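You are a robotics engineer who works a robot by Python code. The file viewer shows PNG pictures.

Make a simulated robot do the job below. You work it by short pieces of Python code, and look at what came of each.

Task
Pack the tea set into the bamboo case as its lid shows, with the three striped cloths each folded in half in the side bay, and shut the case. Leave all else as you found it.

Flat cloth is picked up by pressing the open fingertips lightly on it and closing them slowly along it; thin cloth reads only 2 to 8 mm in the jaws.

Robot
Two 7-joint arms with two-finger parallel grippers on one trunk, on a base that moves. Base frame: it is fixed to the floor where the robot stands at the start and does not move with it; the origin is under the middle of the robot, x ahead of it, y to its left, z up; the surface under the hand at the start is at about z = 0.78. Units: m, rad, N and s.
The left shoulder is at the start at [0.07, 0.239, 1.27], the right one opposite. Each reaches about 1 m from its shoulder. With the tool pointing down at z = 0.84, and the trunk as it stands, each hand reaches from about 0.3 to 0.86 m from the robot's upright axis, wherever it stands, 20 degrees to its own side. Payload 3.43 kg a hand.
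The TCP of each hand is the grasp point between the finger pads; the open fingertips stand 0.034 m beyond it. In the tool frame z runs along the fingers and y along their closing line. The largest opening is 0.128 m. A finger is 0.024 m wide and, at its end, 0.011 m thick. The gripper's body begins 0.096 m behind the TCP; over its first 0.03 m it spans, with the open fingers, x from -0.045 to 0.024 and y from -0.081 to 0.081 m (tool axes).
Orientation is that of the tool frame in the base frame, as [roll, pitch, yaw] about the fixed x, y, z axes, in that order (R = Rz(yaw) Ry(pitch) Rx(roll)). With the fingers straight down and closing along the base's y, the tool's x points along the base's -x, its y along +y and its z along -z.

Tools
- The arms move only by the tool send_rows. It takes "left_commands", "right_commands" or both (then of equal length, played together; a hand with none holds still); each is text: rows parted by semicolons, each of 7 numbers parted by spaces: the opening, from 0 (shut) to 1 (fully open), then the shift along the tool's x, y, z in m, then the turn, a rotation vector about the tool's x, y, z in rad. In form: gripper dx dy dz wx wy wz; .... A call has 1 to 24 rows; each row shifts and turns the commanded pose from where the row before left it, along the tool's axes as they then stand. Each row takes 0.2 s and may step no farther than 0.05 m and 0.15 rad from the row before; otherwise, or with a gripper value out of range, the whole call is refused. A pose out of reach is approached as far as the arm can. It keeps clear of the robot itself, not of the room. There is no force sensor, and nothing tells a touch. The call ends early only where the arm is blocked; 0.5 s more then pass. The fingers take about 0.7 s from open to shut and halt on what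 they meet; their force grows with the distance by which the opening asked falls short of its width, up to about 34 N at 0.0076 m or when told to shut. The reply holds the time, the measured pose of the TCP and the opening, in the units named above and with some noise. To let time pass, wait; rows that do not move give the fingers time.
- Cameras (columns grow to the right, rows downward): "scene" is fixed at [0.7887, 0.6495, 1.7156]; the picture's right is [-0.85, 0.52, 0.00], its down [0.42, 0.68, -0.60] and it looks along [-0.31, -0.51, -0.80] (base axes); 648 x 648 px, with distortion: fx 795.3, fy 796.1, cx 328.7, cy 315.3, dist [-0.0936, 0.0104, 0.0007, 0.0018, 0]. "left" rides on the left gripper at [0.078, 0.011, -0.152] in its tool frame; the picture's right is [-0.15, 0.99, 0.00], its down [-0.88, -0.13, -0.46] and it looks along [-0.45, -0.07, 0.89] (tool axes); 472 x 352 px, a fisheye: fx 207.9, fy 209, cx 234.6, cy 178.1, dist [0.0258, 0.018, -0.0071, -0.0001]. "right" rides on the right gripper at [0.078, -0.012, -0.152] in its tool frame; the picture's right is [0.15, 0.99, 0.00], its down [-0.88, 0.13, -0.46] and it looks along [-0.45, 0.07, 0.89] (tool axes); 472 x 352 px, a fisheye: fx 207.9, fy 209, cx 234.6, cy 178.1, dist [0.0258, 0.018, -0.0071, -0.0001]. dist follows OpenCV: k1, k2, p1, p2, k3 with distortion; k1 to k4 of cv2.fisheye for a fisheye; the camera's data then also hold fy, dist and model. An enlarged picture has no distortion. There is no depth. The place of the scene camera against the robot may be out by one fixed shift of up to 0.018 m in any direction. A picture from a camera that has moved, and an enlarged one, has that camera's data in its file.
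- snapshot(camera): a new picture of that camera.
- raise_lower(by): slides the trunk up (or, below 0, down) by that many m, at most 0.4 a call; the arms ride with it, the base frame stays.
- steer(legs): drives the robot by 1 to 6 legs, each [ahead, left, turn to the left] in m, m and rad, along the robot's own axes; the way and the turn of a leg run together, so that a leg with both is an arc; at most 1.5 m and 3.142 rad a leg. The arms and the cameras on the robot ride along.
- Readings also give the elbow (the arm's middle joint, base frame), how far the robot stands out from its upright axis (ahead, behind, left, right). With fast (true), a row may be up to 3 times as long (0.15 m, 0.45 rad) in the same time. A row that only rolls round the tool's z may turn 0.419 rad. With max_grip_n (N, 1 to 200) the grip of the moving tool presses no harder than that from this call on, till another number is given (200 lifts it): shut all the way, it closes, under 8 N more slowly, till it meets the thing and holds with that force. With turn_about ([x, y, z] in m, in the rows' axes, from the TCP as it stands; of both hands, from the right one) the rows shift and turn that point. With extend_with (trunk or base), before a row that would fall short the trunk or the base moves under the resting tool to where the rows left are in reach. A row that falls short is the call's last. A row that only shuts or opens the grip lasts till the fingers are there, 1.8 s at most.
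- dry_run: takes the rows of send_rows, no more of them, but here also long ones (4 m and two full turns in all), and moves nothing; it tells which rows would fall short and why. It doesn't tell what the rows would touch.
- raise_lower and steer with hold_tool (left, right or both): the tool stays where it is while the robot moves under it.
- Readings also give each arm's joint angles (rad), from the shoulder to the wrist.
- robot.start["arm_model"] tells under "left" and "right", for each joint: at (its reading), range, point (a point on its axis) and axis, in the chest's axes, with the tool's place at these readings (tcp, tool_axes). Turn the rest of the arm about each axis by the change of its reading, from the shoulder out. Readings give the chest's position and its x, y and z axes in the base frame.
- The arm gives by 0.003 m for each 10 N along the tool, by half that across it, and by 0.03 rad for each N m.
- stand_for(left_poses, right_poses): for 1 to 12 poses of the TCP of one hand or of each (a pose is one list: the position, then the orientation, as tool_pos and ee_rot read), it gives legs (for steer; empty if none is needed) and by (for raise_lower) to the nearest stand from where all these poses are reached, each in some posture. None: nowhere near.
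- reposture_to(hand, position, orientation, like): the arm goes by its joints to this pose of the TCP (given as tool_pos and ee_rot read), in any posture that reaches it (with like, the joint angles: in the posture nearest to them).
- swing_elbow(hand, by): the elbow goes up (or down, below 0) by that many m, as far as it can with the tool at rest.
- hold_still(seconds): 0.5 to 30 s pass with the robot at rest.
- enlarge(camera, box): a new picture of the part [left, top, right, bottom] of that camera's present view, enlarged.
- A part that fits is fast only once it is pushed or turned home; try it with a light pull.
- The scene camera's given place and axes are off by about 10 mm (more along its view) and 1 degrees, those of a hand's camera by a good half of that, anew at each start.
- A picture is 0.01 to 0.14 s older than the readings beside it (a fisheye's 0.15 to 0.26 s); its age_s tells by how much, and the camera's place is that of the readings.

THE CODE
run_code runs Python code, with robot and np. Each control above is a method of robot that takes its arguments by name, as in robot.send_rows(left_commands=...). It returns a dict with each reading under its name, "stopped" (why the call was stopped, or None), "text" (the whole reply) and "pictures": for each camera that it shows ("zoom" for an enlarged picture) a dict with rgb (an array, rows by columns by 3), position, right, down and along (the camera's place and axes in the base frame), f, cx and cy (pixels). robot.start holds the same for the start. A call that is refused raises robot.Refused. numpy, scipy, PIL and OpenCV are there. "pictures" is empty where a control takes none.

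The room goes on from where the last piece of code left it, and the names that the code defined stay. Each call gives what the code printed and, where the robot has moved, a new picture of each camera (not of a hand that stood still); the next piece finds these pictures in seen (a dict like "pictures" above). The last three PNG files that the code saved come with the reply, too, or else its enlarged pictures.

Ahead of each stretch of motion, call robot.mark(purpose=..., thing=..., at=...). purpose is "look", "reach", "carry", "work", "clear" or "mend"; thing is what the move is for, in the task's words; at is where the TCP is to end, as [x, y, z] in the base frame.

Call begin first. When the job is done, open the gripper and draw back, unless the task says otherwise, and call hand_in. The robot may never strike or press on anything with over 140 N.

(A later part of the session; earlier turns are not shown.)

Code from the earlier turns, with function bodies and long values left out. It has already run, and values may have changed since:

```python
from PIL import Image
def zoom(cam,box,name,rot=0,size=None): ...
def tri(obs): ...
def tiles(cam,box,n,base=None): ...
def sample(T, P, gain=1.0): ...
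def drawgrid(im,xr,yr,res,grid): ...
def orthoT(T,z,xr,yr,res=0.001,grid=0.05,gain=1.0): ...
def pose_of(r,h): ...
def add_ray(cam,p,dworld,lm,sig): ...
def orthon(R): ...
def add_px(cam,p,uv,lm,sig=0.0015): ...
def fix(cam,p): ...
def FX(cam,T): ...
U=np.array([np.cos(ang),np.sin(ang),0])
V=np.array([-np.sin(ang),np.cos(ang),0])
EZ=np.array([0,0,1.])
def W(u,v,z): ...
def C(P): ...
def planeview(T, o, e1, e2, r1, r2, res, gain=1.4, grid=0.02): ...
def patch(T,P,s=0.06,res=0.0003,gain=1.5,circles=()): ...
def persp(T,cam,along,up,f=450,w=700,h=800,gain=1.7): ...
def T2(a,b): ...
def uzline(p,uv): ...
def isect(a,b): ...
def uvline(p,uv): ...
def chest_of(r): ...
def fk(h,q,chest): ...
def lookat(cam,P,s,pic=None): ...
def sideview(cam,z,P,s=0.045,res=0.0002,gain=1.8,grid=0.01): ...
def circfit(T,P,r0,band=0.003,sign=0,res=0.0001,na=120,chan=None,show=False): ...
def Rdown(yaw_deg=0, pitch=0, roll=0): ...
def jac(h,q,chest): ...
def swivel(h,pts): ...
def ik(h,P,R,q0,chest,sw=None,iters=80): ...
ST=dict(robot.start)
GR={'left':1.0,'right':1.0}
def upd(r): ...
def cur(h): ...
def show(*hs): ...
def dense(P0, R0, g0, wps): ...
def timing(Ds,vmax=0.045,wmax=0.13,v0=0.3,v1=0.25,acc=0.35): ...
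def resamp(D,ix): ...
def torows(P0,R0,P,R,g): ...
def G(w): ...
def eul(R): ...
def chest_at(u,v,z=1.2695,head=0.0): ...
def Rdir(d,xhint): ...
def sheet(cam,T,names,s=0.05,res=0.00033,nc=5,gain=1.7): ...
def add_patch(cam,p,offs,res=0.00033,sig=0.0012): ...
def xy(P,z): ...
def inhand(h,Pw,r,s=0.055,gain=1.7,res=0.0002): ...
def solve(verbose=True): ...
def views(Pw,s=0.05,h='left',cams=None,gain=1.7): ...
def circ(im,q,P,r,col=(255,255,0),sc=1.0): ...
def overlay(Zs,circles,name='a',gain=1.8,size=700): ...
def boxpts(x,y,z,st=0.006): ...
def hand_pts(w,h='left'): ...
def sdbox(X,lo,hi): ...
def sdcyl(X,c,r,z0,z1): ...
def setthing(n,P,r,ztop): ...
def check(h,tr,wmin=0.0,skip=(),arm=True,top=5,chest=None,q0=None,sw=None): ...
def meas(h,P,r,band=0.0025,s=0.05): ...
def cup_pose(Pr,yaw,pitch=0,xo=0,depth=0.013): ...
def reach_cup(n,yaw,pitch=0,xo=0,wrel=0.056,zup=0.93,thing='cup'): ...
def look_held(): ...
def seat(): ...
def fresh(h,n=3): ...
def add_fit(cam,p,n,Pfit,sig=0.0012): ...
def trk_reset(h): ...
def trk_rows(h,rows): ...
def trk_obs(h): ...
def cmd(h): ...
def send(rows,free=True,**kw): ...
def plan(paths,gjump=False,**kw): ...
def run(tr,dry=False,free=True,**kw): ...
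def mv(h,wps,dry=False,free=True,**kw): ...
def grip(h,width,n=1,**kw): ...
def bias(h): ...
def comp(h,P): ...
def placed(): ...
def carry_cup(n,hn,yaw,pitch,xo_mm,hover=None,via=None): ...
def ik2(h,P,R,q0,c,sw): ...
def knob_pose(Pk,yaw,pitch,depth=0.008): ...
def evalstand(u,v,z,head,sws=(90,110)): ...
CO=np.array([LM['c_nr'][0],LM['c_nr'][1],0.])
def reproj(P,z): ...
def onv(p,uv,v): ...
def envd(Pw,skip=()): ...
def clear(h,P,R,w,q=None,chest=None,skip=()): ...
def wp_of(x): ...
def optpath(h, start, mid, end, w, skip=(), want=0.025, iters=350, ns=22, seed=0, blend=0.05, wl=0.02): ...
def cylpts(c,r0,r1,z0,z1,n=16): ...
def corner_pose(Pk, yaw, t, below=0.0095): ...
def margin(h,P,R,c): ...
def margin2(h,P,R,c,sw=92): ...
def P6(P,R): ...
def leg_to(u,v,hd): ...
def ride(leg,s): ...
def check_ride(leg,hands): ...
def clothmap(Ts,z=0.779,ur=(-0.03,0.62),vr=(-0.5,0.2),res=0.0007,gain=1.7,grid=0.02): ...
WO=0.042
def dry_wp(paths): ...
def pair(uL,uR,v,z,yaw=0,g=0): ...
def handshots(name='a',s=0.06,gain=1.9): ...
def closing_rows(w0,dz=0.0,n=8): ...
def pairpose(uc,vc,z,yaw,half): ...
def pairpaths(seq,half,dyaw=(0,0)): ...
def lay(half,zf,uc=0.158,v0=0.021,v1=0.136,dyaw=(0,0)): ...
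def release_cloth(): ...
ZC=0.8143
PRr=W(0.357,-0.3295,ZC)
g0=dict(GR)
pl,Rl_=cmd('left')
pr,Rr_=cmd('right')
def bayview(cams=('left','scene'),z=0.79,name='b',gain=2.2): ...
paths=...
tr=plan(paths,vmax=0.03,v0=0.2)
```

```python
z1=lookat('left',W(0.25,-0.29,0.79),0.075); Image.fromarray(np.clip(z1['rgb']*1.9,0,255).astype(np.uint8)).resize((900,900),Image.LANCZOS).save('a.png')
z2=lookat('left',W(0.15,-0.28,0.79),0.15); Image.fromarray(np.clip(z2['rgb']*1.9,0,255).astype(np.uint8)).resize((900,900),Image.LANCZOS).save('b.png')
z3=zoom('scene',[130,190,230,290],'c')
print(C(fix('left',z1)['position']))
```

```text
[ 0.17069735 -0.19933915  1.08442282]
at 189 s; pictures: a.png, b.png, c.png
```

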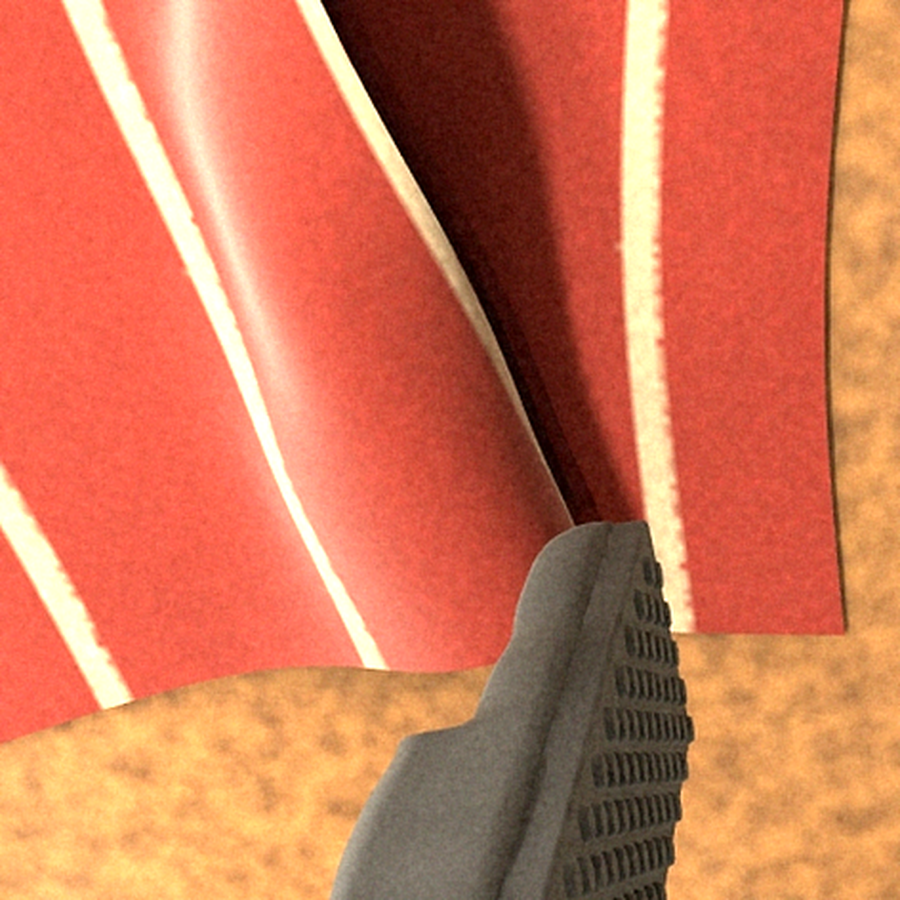

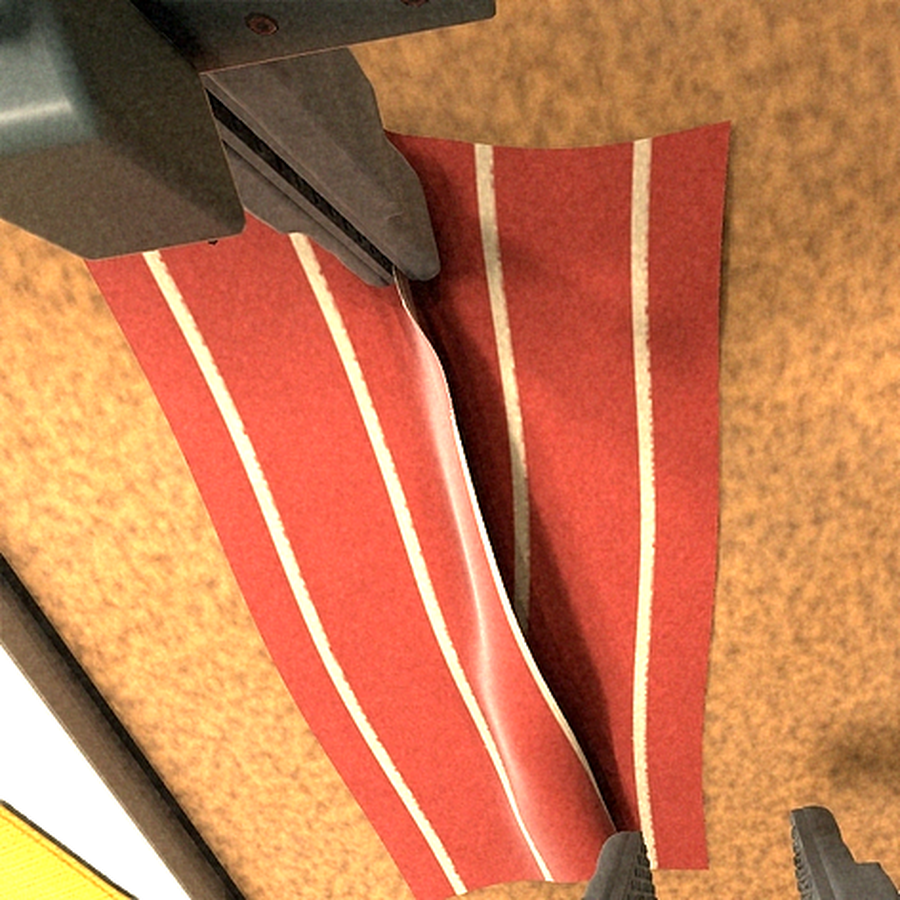

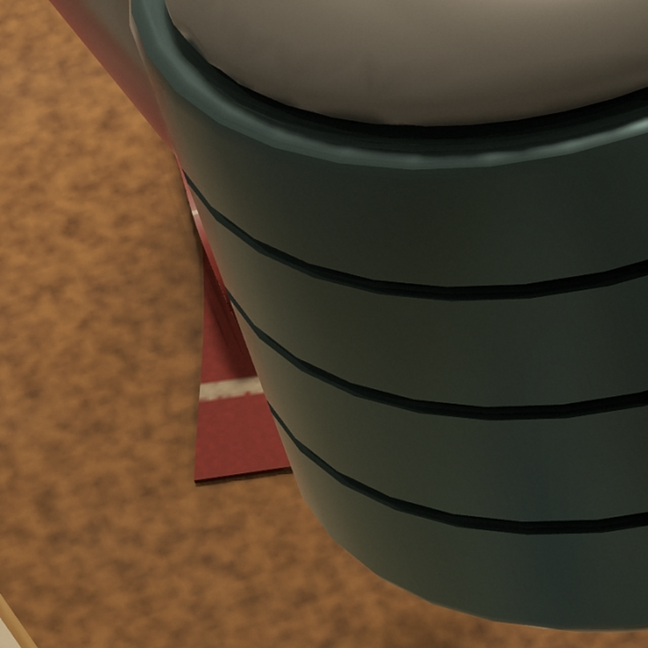

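```python
Ps=W(0.249,-0.2925,0.8146); Rs=Rdown(-8)
tr=plan({'left':[(Ps+0.05*EZ,Rs,G(0.076),0.04),(Ps,None,None)]},vmax=0.04,v1=0.06,acc=0.3)
check('left',tr,skip=('table',),sw=86)
if 'every' in run(tr,dry=True):
    robot.mark(purpose='mend',thing='red striped cloth',at=Ps.tolist())
    run(tr,free=False); show('left'); print('press',bias('left')*1000)
    z1=lookat('left',W(0.24,-0.29,0.79),0.11); Image.fromarray(np.clip(z1['rgb']*1.9,0,255).astype(np.uint8)).resize((800,800),Image.LANCZOS).save('a.png')
```

```text
left 8 rows; ik err 0.000; upper-lid 61.3 mm @0; upper-tab 77.9 mm @0; fore-lid 77.9 mm @0; fore-tab 97.9 mm @0; finger-white 122.2 mm @7
dry 8 rows: every row is in reach
left uvz [ 0.2483 -0.2922  0.8161] yaw -8.3 p -0.3 r -0.1 open 0.0754 q [1.319, -0.087, -1.794, 1.127, -1.728, 1.285, -1.723] elbow [0.21 0.03 1.15] sw 87
t 191.5 chest [0.097, 0.1815, 1.2666] base [0.0925, 0.1869, -0.428]
press [ 0.67686472 -0.34755811 -1.50177881]
at 192 s; pictures: scene, left, a.png
```

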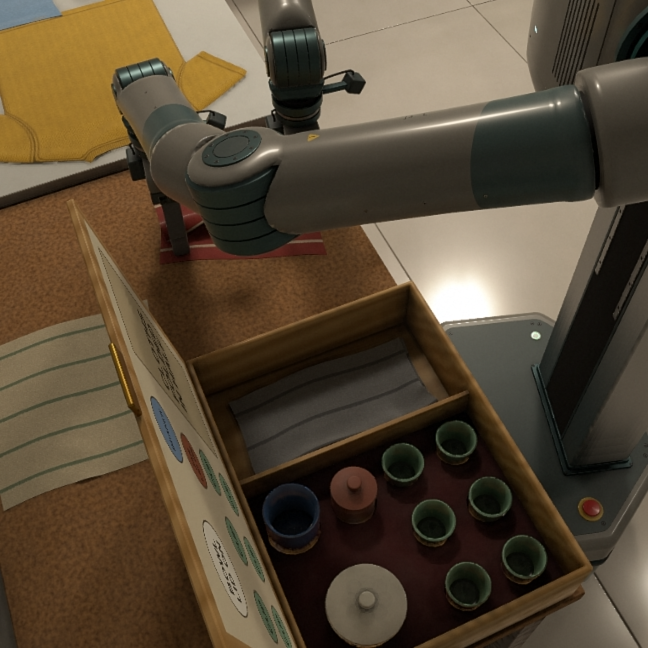

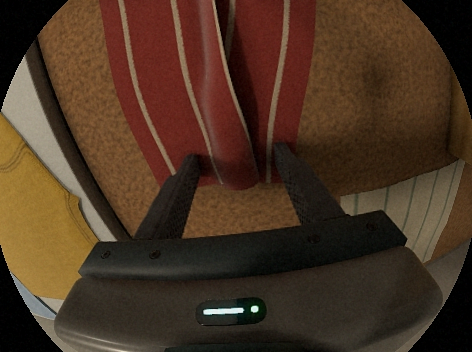

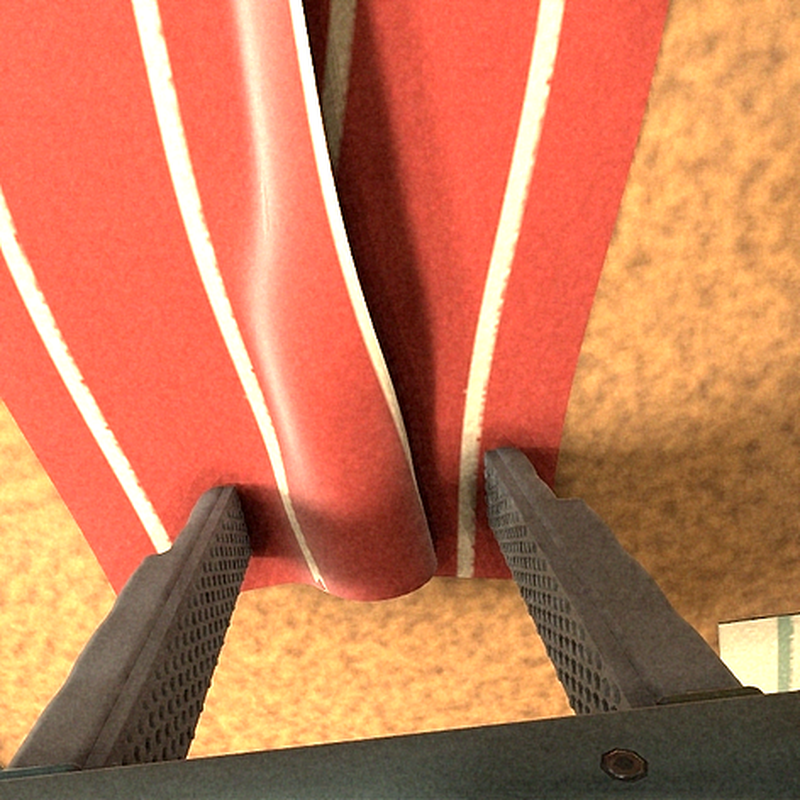

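```python
send({'left':['%.4f 0 0 0 0 0 0'%G(w) for w in np.linspace(0.076,0.128,7)[1:]]+['1 0 0 0 0 0 0']},free=False); show('left'); print('press',bias('left')*1000)
z1=lookat('left',W(0.22,-0.29,0.79),0.13); Image.fromarray(np.clip(z1['rgb']*1.9,0,255).astype(np.uint8)).resize((800,800),Image.LANCZOS).save('a.png')
TLc=tiles('left',[70,0,380,220],(3,2))
Image.fromarray(clothmap(FX('left',TLc),ur=(0.05,0.33),vr=(-0.46,-0.12),res=0.0004)).save('b.png')
zoom('scene',[130,160,250,280],'c')
```

```text
left uvz [ 0.2487 -0.2924  0.8161] yaw -8.3 p -0.2 r 0.0 open 0.1274 q [1.318, -0.087, -1.792, 1.126, -1.726, 1.285, -1.726] elbow [0.21 0.03 1.15] sw 87
t 194.3 chest [0.0968, 0.1815, 1.2666] base [0.0925, 0.1869, -0.428]
press [ 0.27686472 -0.14755811 -1.50177881]
at 194 s; pictures: scene, left, a.png, b.png, c.png
```

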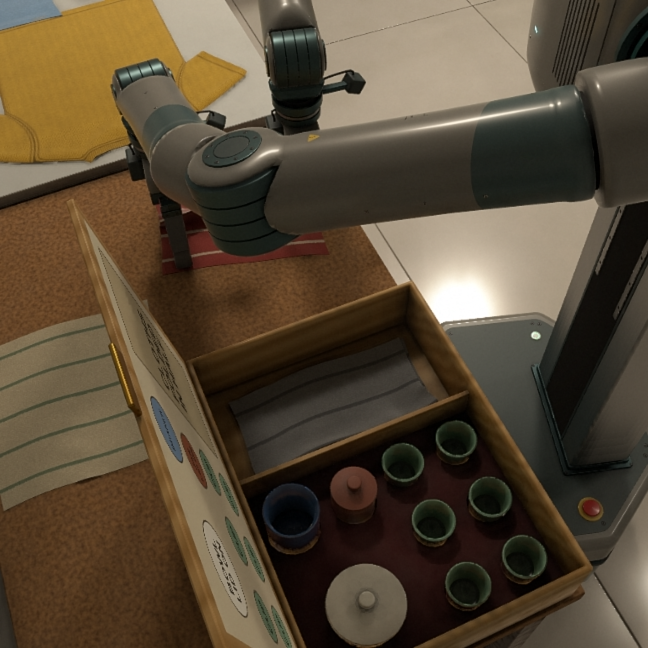

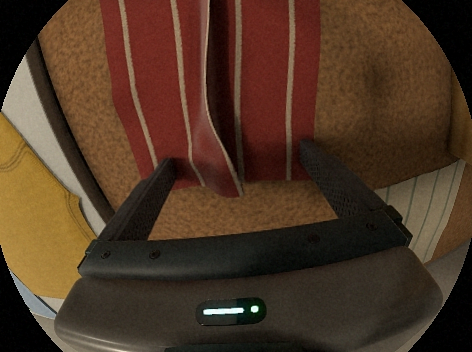

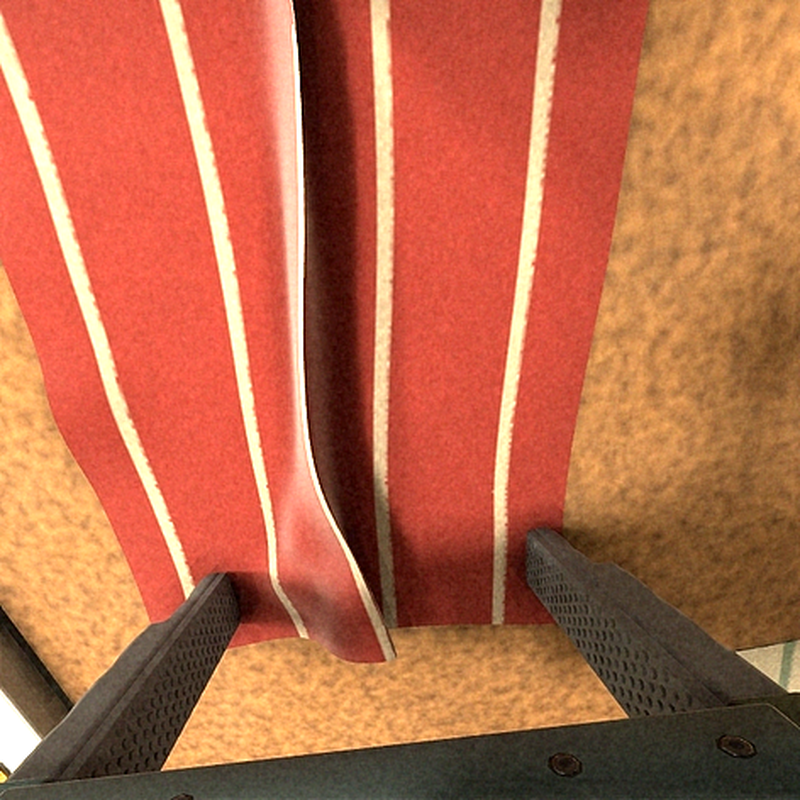

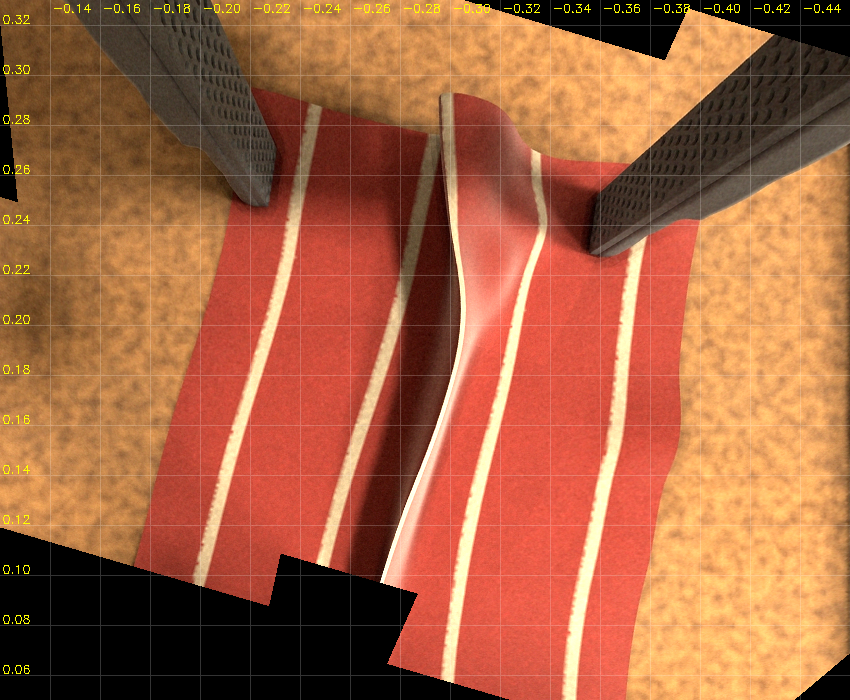

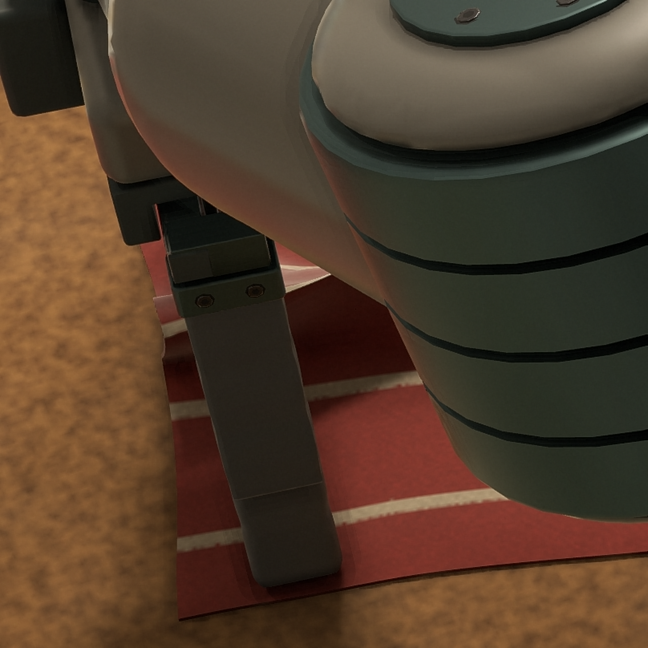

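```python
Pq=W(0.244,-0.309,0.8265); pl,Rl_=cmd('left')
robot.mark(purpose='reach',thing='red striped cloth',at=Pq.tolist())
tr=plan({'left':[(xy(pl,0.8255),Rs,1.0,0.004),(Pq,Rdown(-10),G(0.06))]},vmax=0.01)
rows=torows(*cmd('left'),*tr['left'])+['%.4f 0 0 0 0 0 0'%G(w) for w in (0.045,0.033,0.022,0.012,0.004,0)]
send({'left':rows},free=False); show('left')
z1=lookat('left',W(0.21,-0.30,0.79),0.1); Image.fromarray(np.clip(z1['rgb']*1.9,0,255).astype(np.uint8)).resize((800,800),Image.LANCZOS).save('a.png')
TLc=tiles('left',[70,0,380,220],(3,2))
Image.fromarray(clothmap(FX('left',TLc),ur=(0.05,0.33),vr=(-0.46,-0.12),res=0.0004)).save('b.png')
```

```text
left uvz [ 0.2443 -0.3086  0.8265] yaw -9.9 p -0.1 r -0.1 open 0.007 q [1.328, -0.126, -1.784, 1.087, -1.71, 1.3, -1.761] elbow [0.2  0.02 1.16] sw 87
t 197.7 chest [0.0972, 0.1812, 1.2666] base [0.0925, 0.1869, -0.428]
at 198 s; pictures: scene, left, a.png, b.png
```

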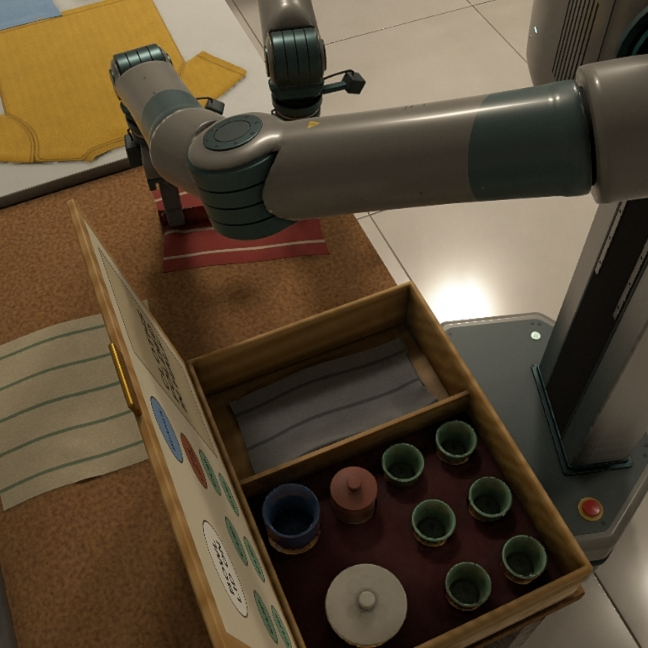

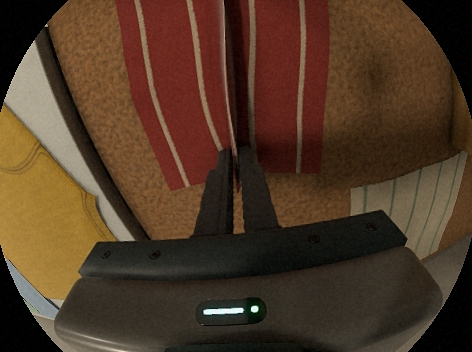

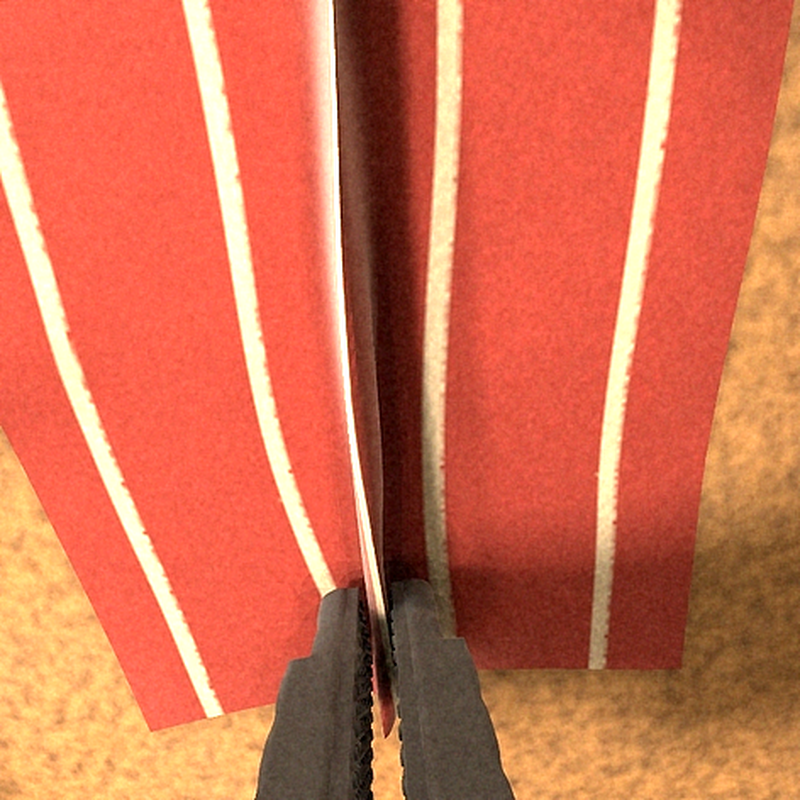

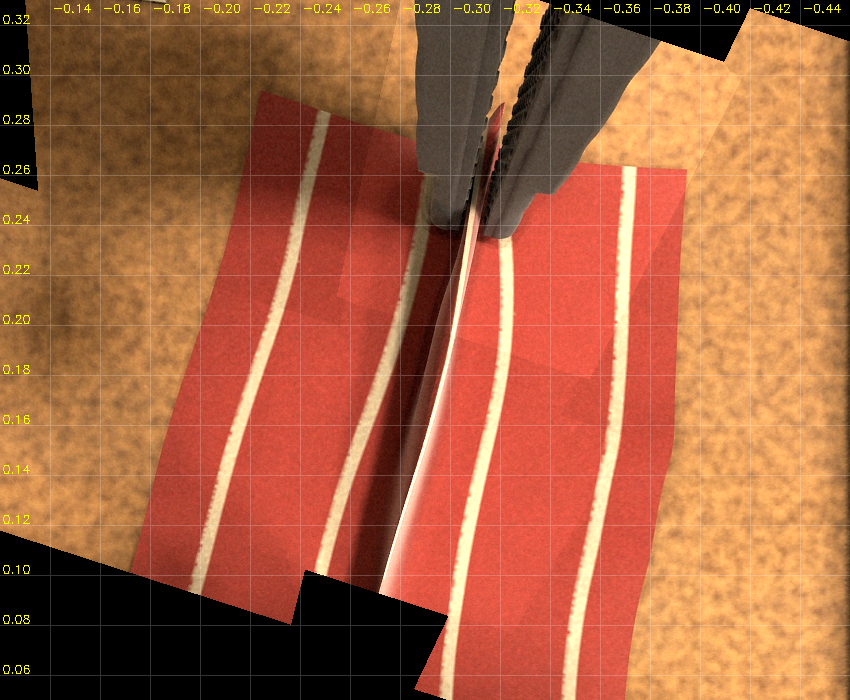

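```python
grip('left',0); print(ST['left_opening'],ST['right_opening'])
def pair_now():
    a=C(cmd('left')[0]); b=C(cmd('right')[0]); d=a-b
    return (a+b)/2,np.degrees(np.arctan2(d[1],d[0])),np.hypot(d[0],d[1])/2
def lift_carry(dzl,thing,half=None):
    c,yaw,hf=pair_now(); hf=half or hf; print(c,yaw,hf)
    seq=[(c[0]+0.003,c[1]+0.012,0.95,yaw*0.85,0.05),(0.156,(c[1]+0.025)/2-0.01,1.03,yaw*0.3,0.08),(0.158,0.024,1.03,0,0)]
    paths=pairpaths(seq,hf); paths['left']=[(w[0]+dzl*EZ,)+w[1:] for w in paths['left']]
    tr=plan(paths,vmax=0.032,v0=0.2)
    for h in tr: check(h,tr,skip=('table',),sw=86,top=3)
    if 'every' in run(tr,dry=True):
        robot.mark(purpose='carry',thing=thing,at=W(0.257,0.13,0.83).tolist())
        run(tr); show(); handshots(s=0.12)
        Tq=FX('scene',tiles('scene',[290,210,430,340],(1,1)))
        Image.fromarray(planeview(Tq,xy(CO+0.024*V,0),EZ,U,(0.84,1.06),(0.0,0.2),0.0003,gain=2.2,grid=0.01)).save('b.png')
    return hf
if 0.0012<ST['left_opening']<0.008: half=lift_carry(-0.007,'red striped cloth')
```

```text
0.007 0.0023
[ 0.14694004 -0.28753763  0.82424758] -12.461053429405702 0.09939974794455023
left 17 rows; ik err 0.000; body-lid 55.3 mm @16; wrist-lid 63.0 mm @16; upper-tab 64.0 mm @9
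right 17 rows; ik err 0.000; tip-right wall 127.0 mm @14; tip-near wall 132.7 mm @14; body-white 158.4 mm @0
dry 17 rows: every row is in reach
left uvz [0.2576 0.024  1.0234] yaw -0.1 p 0.0 r 0.2 open 0.007 q [1.635, 0.716, -1.67, 2.058, -1.56, 1.494, -1.506] elbow [0.24 0.36 1.29] sw 86
right uvz [0.0581 0.0238 1.0297] yaw -0.0 p 0.2 r 0.2 open 0.0021 q [1.559, -0.066, -1.56, 2.101, -1.578, 1.59, -1.269] elbow [ 0.12 -0.31  1.26] sw 91
t 202.9 chest [0.0984, 0.1844, 1.2673] base [0.0925, 0.1869, -0.428]
at 204 s; pictures: scene, right, left, a.png, b.png
```

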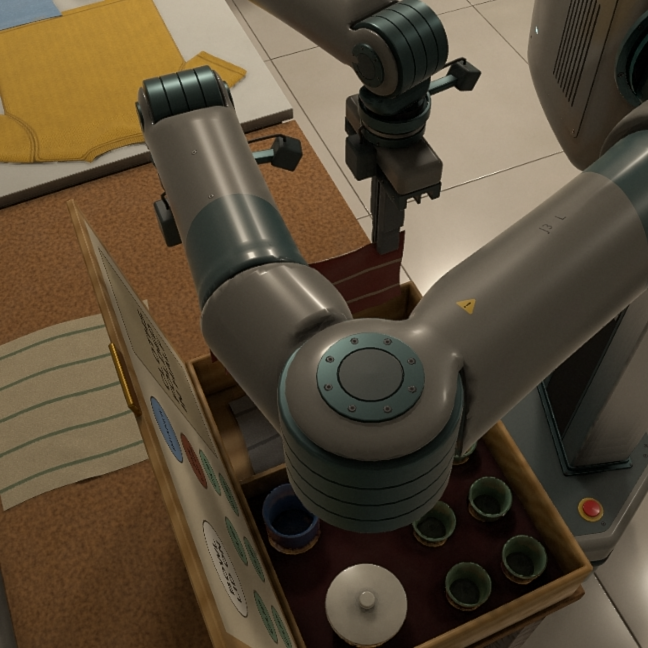

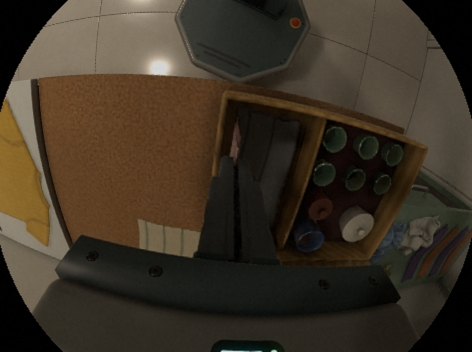

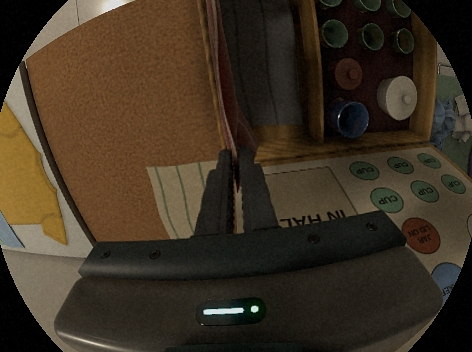

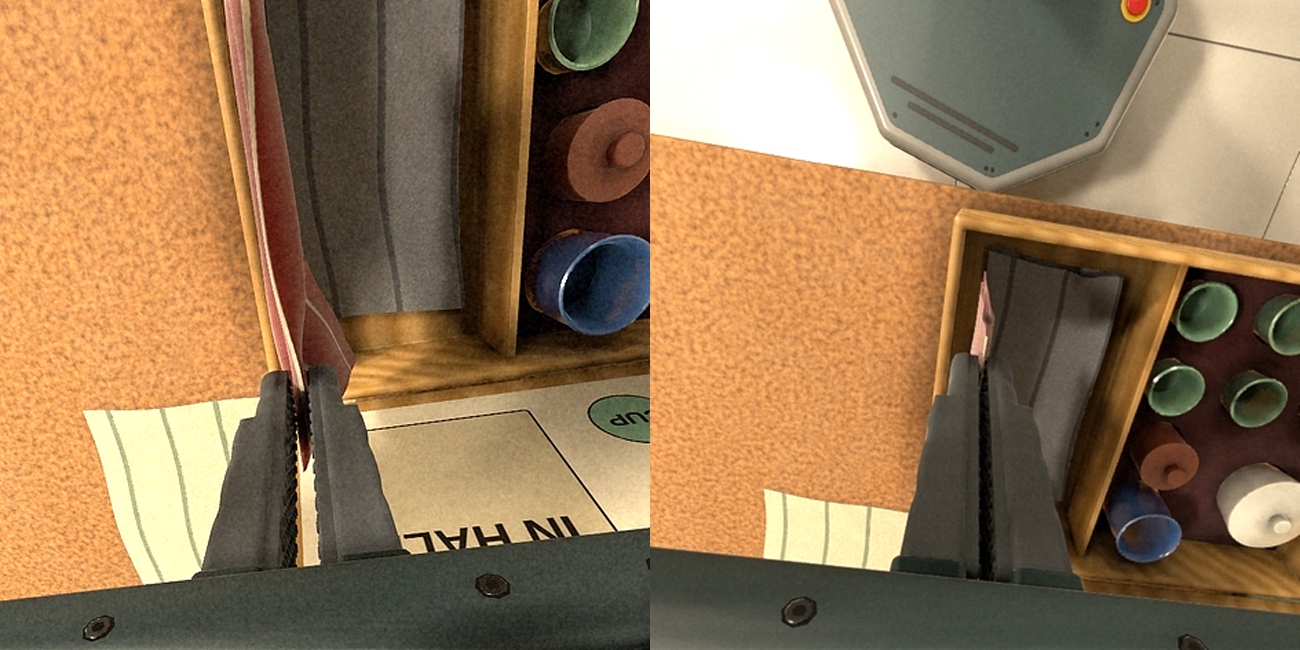

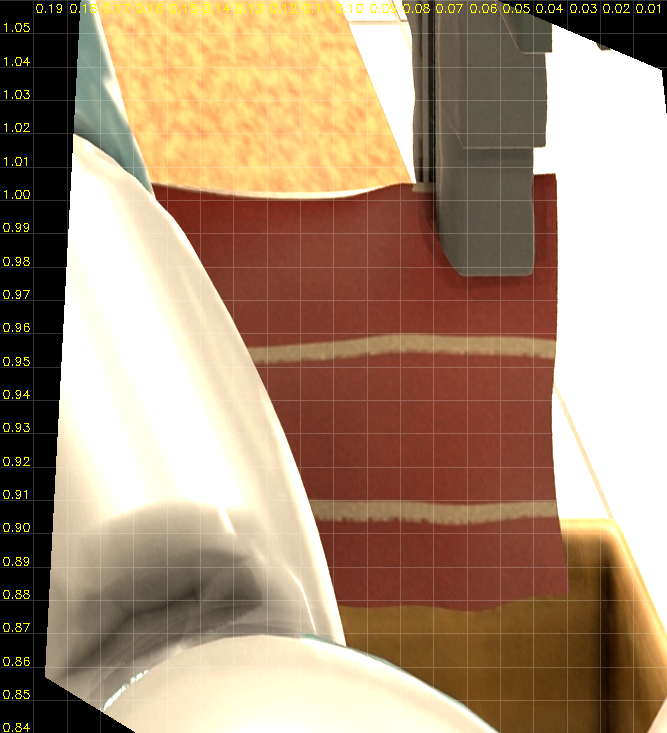

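```python
z=fix('left',lookat('left',W(0.25,0.035,0.92),0.07)); Image.fromarray(np.clip(z['rgb']*2.4,0,255).astype(np.uint8)).resize((900,900),Image.LANCZOS).save('a.png')
Image.fromarray(planeview([z,fix('left',lookat('left',W(0.15,0.03,0.92),0.1))],xy(CO,0.883),U,V,(0.05,0.33),(-0.04,0.12),0.0003,gain=2.4,grid=0.01)).save('b.png')
```

```text
at 206 s; pictures: a.png, b.png
```

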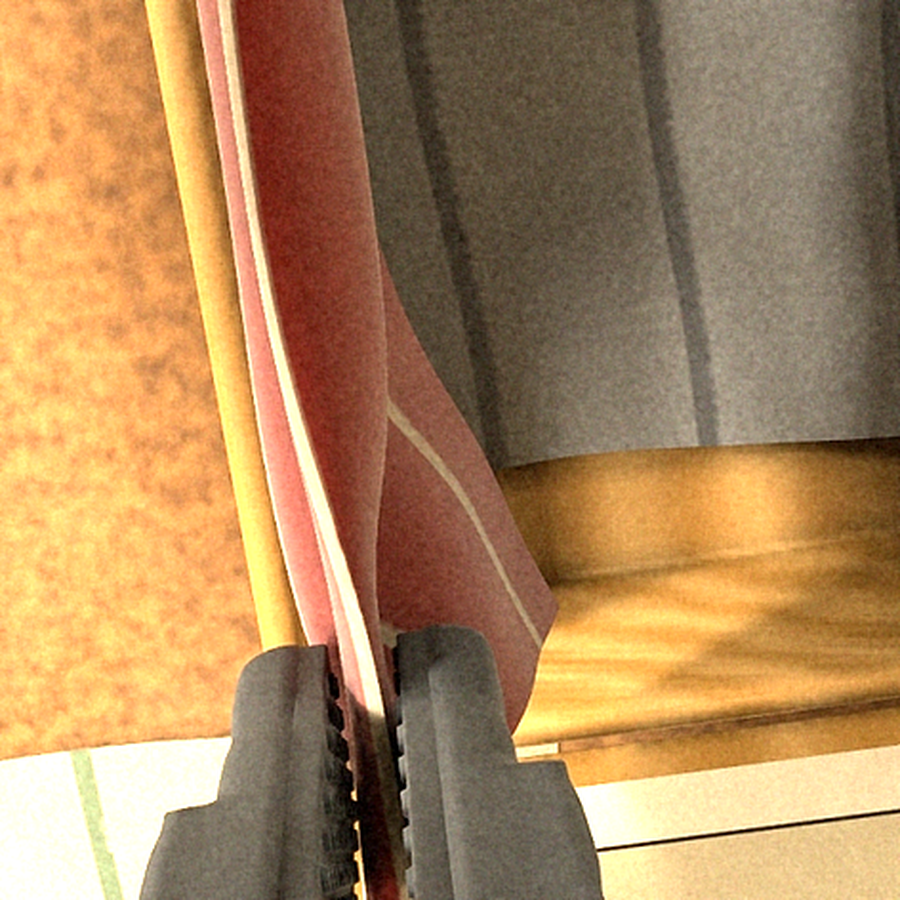

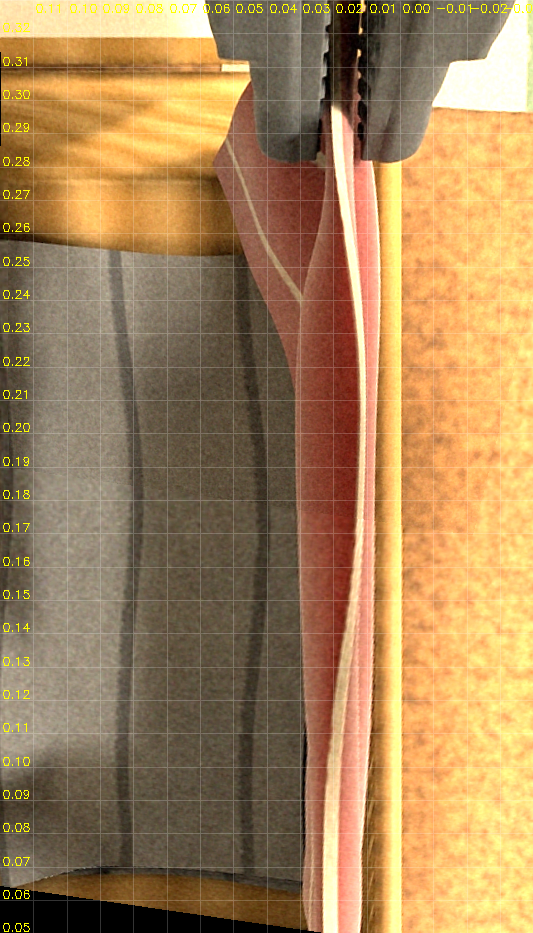

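```python
pl,_=cmd('left'); pr,_=cmd('right')
paths={'left':[(W(C(pl)[0]-0.0005,0.023,0.965-0.009),Rdown(0,-7),0)],'right':[(W(C(pr)[0]-0.001,0.023,0.965),Rdown(0),0)]}
tr=plan(paths,vmax=0.02)
if 'every' in run(tr,dry=True):
    run(tr); show()
    z=fix('left',lookat('left',W(0.25,0.035,0.85),0.07)); Image.fromarray(np.clip(z['rgb']*2.4,0,255).astype(np.uint8)).resize((800,800),Image.LANCZOS).save('a.png')
    Image.fromarray(planeview([z,fix('left',lookat('left',W(0.15,0.03,0.85),0.1))],xy(CO,0.817),U,V,(0.05,0.33),(-0.04,0.12),0.0003,gain=2.4,grid=0.01)).save('b.png')
```

```text
dry 6 rows: every row is in reach
left uvz [0.2567 0.0232 0.9561] yaw -0.1 p -7.1 r 0.1 open 0.007 q [1.557, 0.7, -1.765, 2.126, -1.815, 1.426, -1.393] elbow [0.24 0.36 1.25] sw 83
right uvz [0.0571 0.023  0.9657] yaw -0.0 p 0.1 r 0.1 open 0.0021 q [1.478, -0.065, -1.674, 2.093, -1.7, 1.536, -1.272] elbow [ 0.12 -0.31  1.22] sw 90
t 208.3 chest [0.0984, 0.1845, 1.2629] base [0.0925, 0.1869, -0.428]
at 209 s; pictures: scene, right, left, a.png, b.png
```

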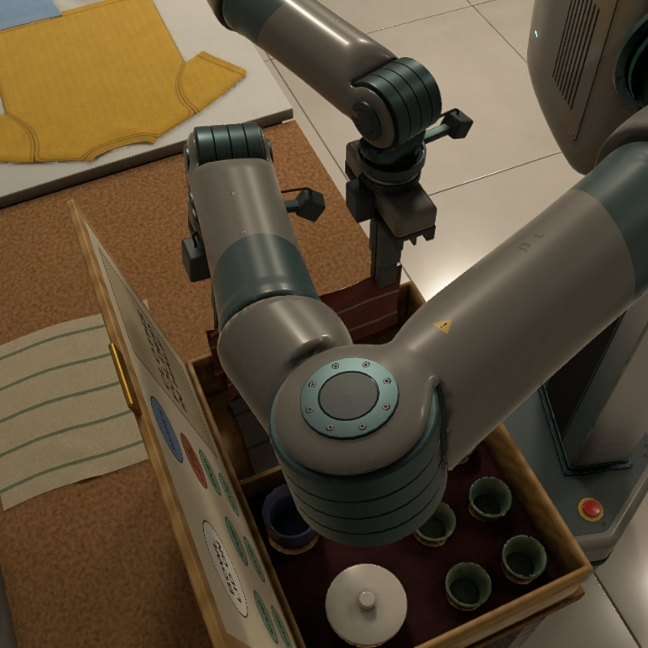

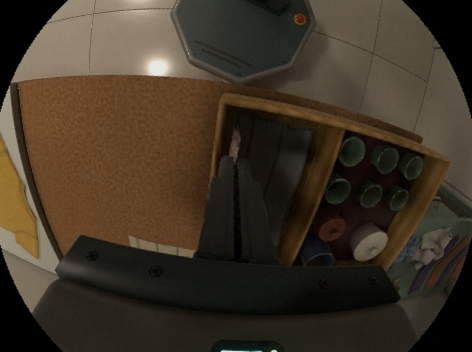

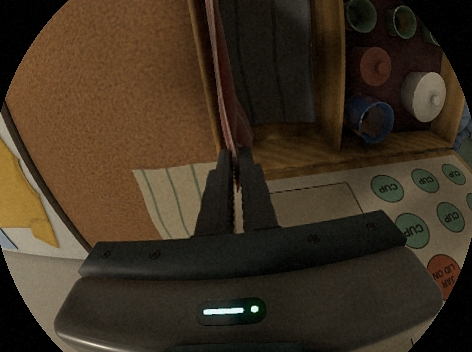

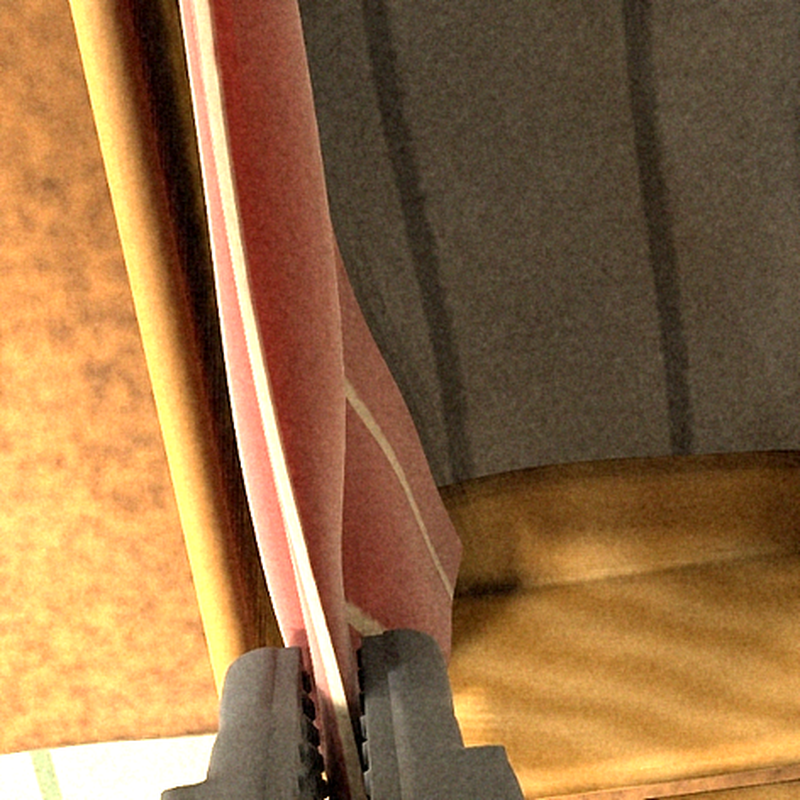

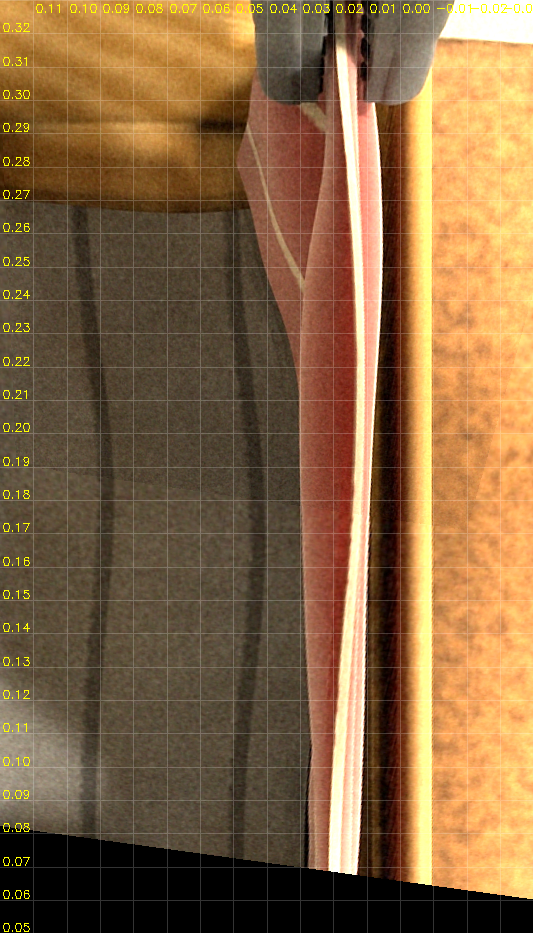

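```python
uL=C(cmd('left')[0])[0]; uR=C(cmd('right')[0])[0]; z=0.793+0.034
seq=[(0.148,z+0.137,0.012,-0.009,0),(0.147,z+0.124,0.008,-0.009,0),(0.103,z+0.076,0.03,-0.008,0.001),(0.061,z+0.034,0.02,-0.004,0.005),(0.036,z+0.007,0,0,0.009)]
paths={'left':[(W(uL,v+dv,zz+dz),Rdown(0,-7 if i<3 else -4),0,b) for i,(v,zz,b,dz,dv) in enumerate(seq)],'right':[(W(uR,v,zz),Rdown(0),0,b) for v,zz,b,dz,dv in seq]}
tr1=plan({h:w[:1] for h,w in paths.items()},vmax=0.03,v1=0.1)
for h in tr1: check(h,tr1,sw=85,top=3)
run(tr1,dry=True); run(plan(paths,vmax=0.018),dry=True)
for h in tr1: check(h,plan(paths,vmax=0.018),sw=85,top=4,wmin=0.016)
```

```text
left 8 rows; ik err 0.000; tip-lid 51.9 mm @7; tip-right wall 53.1 mm @0; body-lid 56.3 mm @7
right 8 rows; ik err 0.000; tip-right wall 63.2 mm @0; tip-near wall 71.6 mm @7; tip-divider 79.2 mm @7
dry 8 rows: every row is in reach
dry 19 rows: every row is in reach
left 19 rows; ik err 0.000; finger-right wall 12.0 mm @18; tip-right wall 18.0 mm @18; tip-table 22.2 mm @18; body-lid 29.4 mm @18
right 19 rows; ik err 0.000; finger-right wall 3.0 mm @18; tip-right wall 9.0 mm @18; tip-table 23.0 mm @18; tip-near wall 37.5 mm @12
at 209 s; pictures: scene
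```

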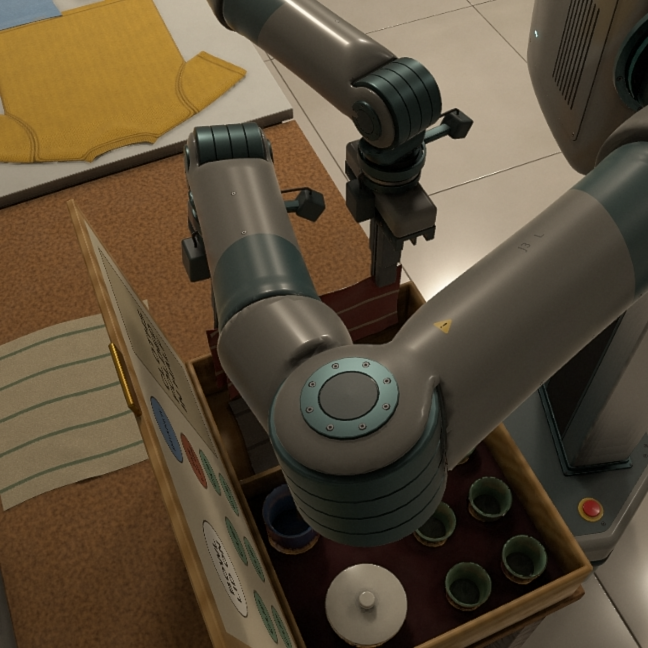

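```python
run(tr1); show()
r=run(plan({h:w[1:] for h,w in paths.items()},vmax=0.018,v0=0.4)); show(); handshots(s=0.13,gain=2.3)
```

```text
left uvz [0.2569 0.1475 0.955 ] yaw -0.1 p -7.1 r 0.1 open 0.007 q [1.557, 1.016, -1.798, 2.244, -1.857, 1.386, -1.581] elbow [0.18 0.48 1.26] sw 82
right uvz [0.0574 0.1477 0.9647] yaw -0.0 p 0.2 r 0.1 open 0.0021 q [1.452, -0.351, -1.676, 1.805, -1.695, 1.536, -1.274] elbow [ 0.12 -0.18  1.22] sw 92
t 210.8 chest [0.0983, 0.1858, 1.2682] base [0.0925, 0.1869, -0.426]
left uvz [0.2567 0.0446 0.8343] yaw -0.0 p -4.0 r 0.1 open 0.007 q [1.339, 0.712, -1.841, 1.991, -1.993, 1.274, -1.468] elbow [0.23 0.36 1.18] sw 81
right uvz [0.0572 0.0364 0.8349] yaw -0.0 p 0.2 r 0.1 open 0.0021 q [1.309, -0.103, -1.923, 1.937, -1.937, 1.375, -1.314] elbow [ 0.11 -0.29  1.15] sw 88
t 214.0 chest [0.0982, 0.1846, 1.2703] base [0.0925, 0.1869, -0.428]
at 214 s; pictures: scene, right, left, a.png
```

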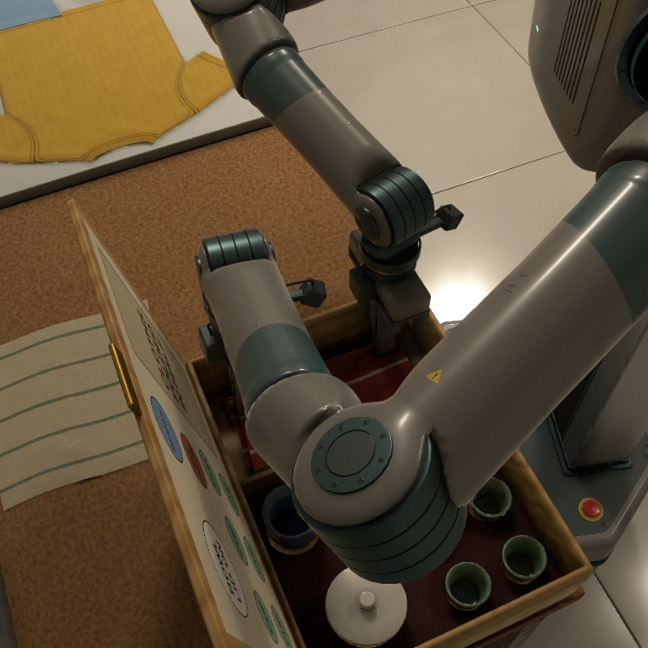

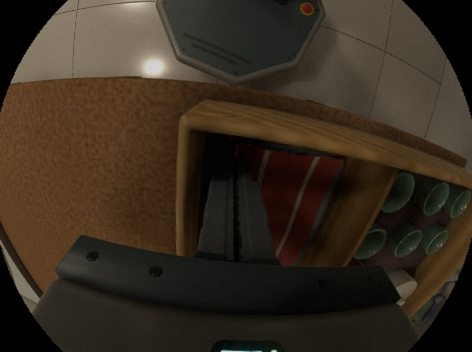

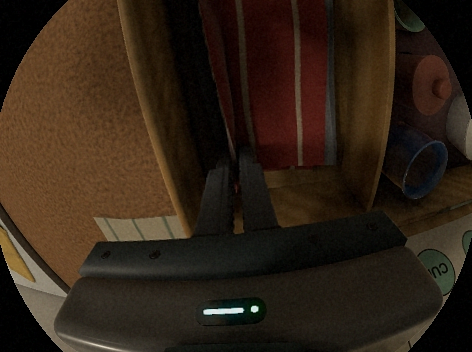

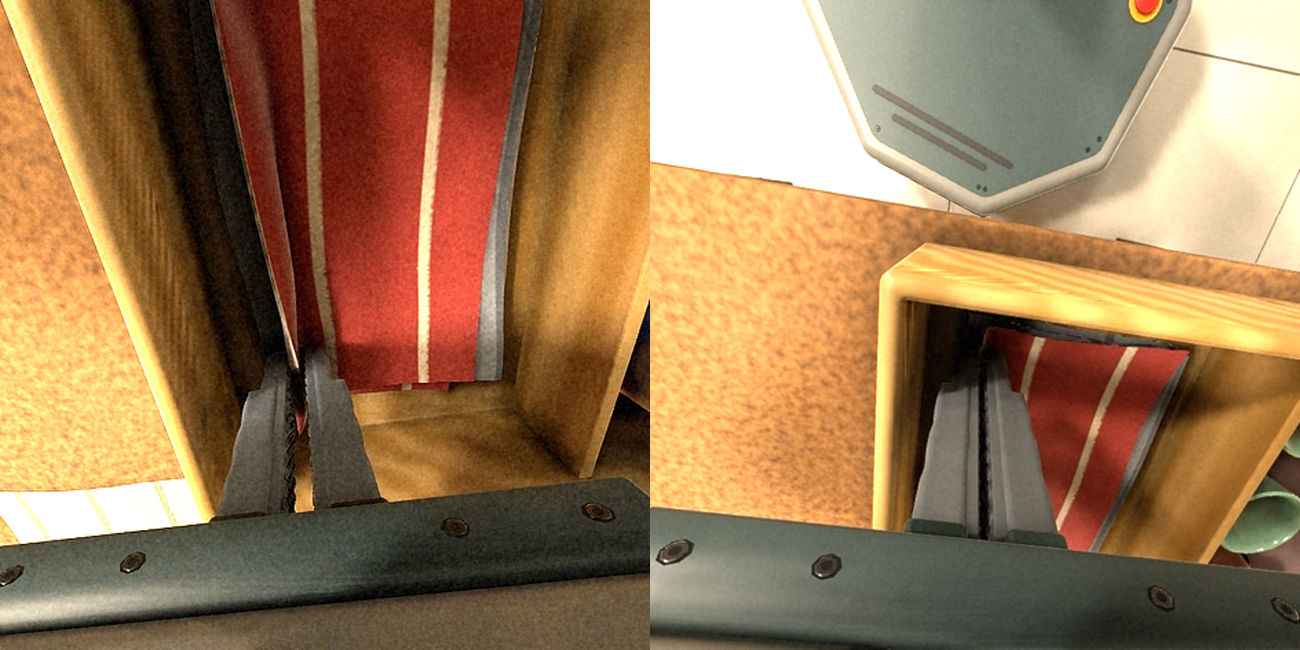

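```python
def tip_pose(u,v,yaw,pitch,press=0.0015):
    R=Rdown(yaw,pitch); low=np.array([0.0105*np.sign(-pitch) if pitch else 0,0,0.034])
    return W(u,v,0.7822-press)-R@low,R
Pb,Rb=tip_pose(0.452,-0.108,0,-16); print(C(Pb))
g0=dict(GR); GR['left']=G(0.018); GR['right']=G(0.013)
pl,Rl_=cmd('left'); pr,Rr_=cmd('right')
paths={'left':[(xy(pl-0.003*V,0.925),Rl_,G(0.02),0.02),(W(0.24,0.085,0.96),Rdown(0),G(WO),0.02),(W(0.235,0.105,0.975),Rdown(0),G(WO),0.01),(W(0.235,0.11,0.98),Rdown(0),G(WO))],
       'right':[(xy(pr+0.003*V,0.925),Rr_,G(0.015),0.02),(W(0.17,-0.12,0.93),Rdown(0,-4),G(0.08),0.07),(Pb+0.06*EZ,Rb,1.0,0.05),(Pb,None,None)]}
tr=plan(paths,vmax=0.047,v1=0.06,acc=0.3); GR.update(g0)
for h in tr: check(h,tr,skip=('table',),sw=88)
run(tr,dry=True)
P2,R2=tip_pose(0.452,-0.198,0,-16)
dry_wp({'right':[(xy(pr,0.93),Rr_,0.1),(W(0.17,-0.12,0.93),Rdown(0,-4),1),(Pb,Rb,1),(P2,R2,1),(W(0.365,-0.157,0.82),Rdown(0),1),(W(0.05,-0.157,0.815),Rdown(0),1)],'left':[(xy(pl,0.93),Rl_,0.1)]+[(W(0.235,0.11,0.98),Rdown(0),0.3)]*5})
```

```text
[ 0.45272158 -0.108       0.81627709]
left 17 rows; ik err 0.000; finger-right wall 10.4 mm @0; tip-right wall 15.2 mm @1; body-lid 31.8 mm @0; tip-far wall 34.7 mm @1; finger-far wall 37.8 mm @0
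right 17 rows; ik err 0.000; finger-right wall 4.9 mm @0; tip-right wall 10.9 mm @0; body-lid 27.0 mm @12; finger-lid 36.6 mm @11; tip-near wall 37.4 mm @1
dry 17 rows: every row is in reach
every row is in reach
at 214 s; pictures: scene
```

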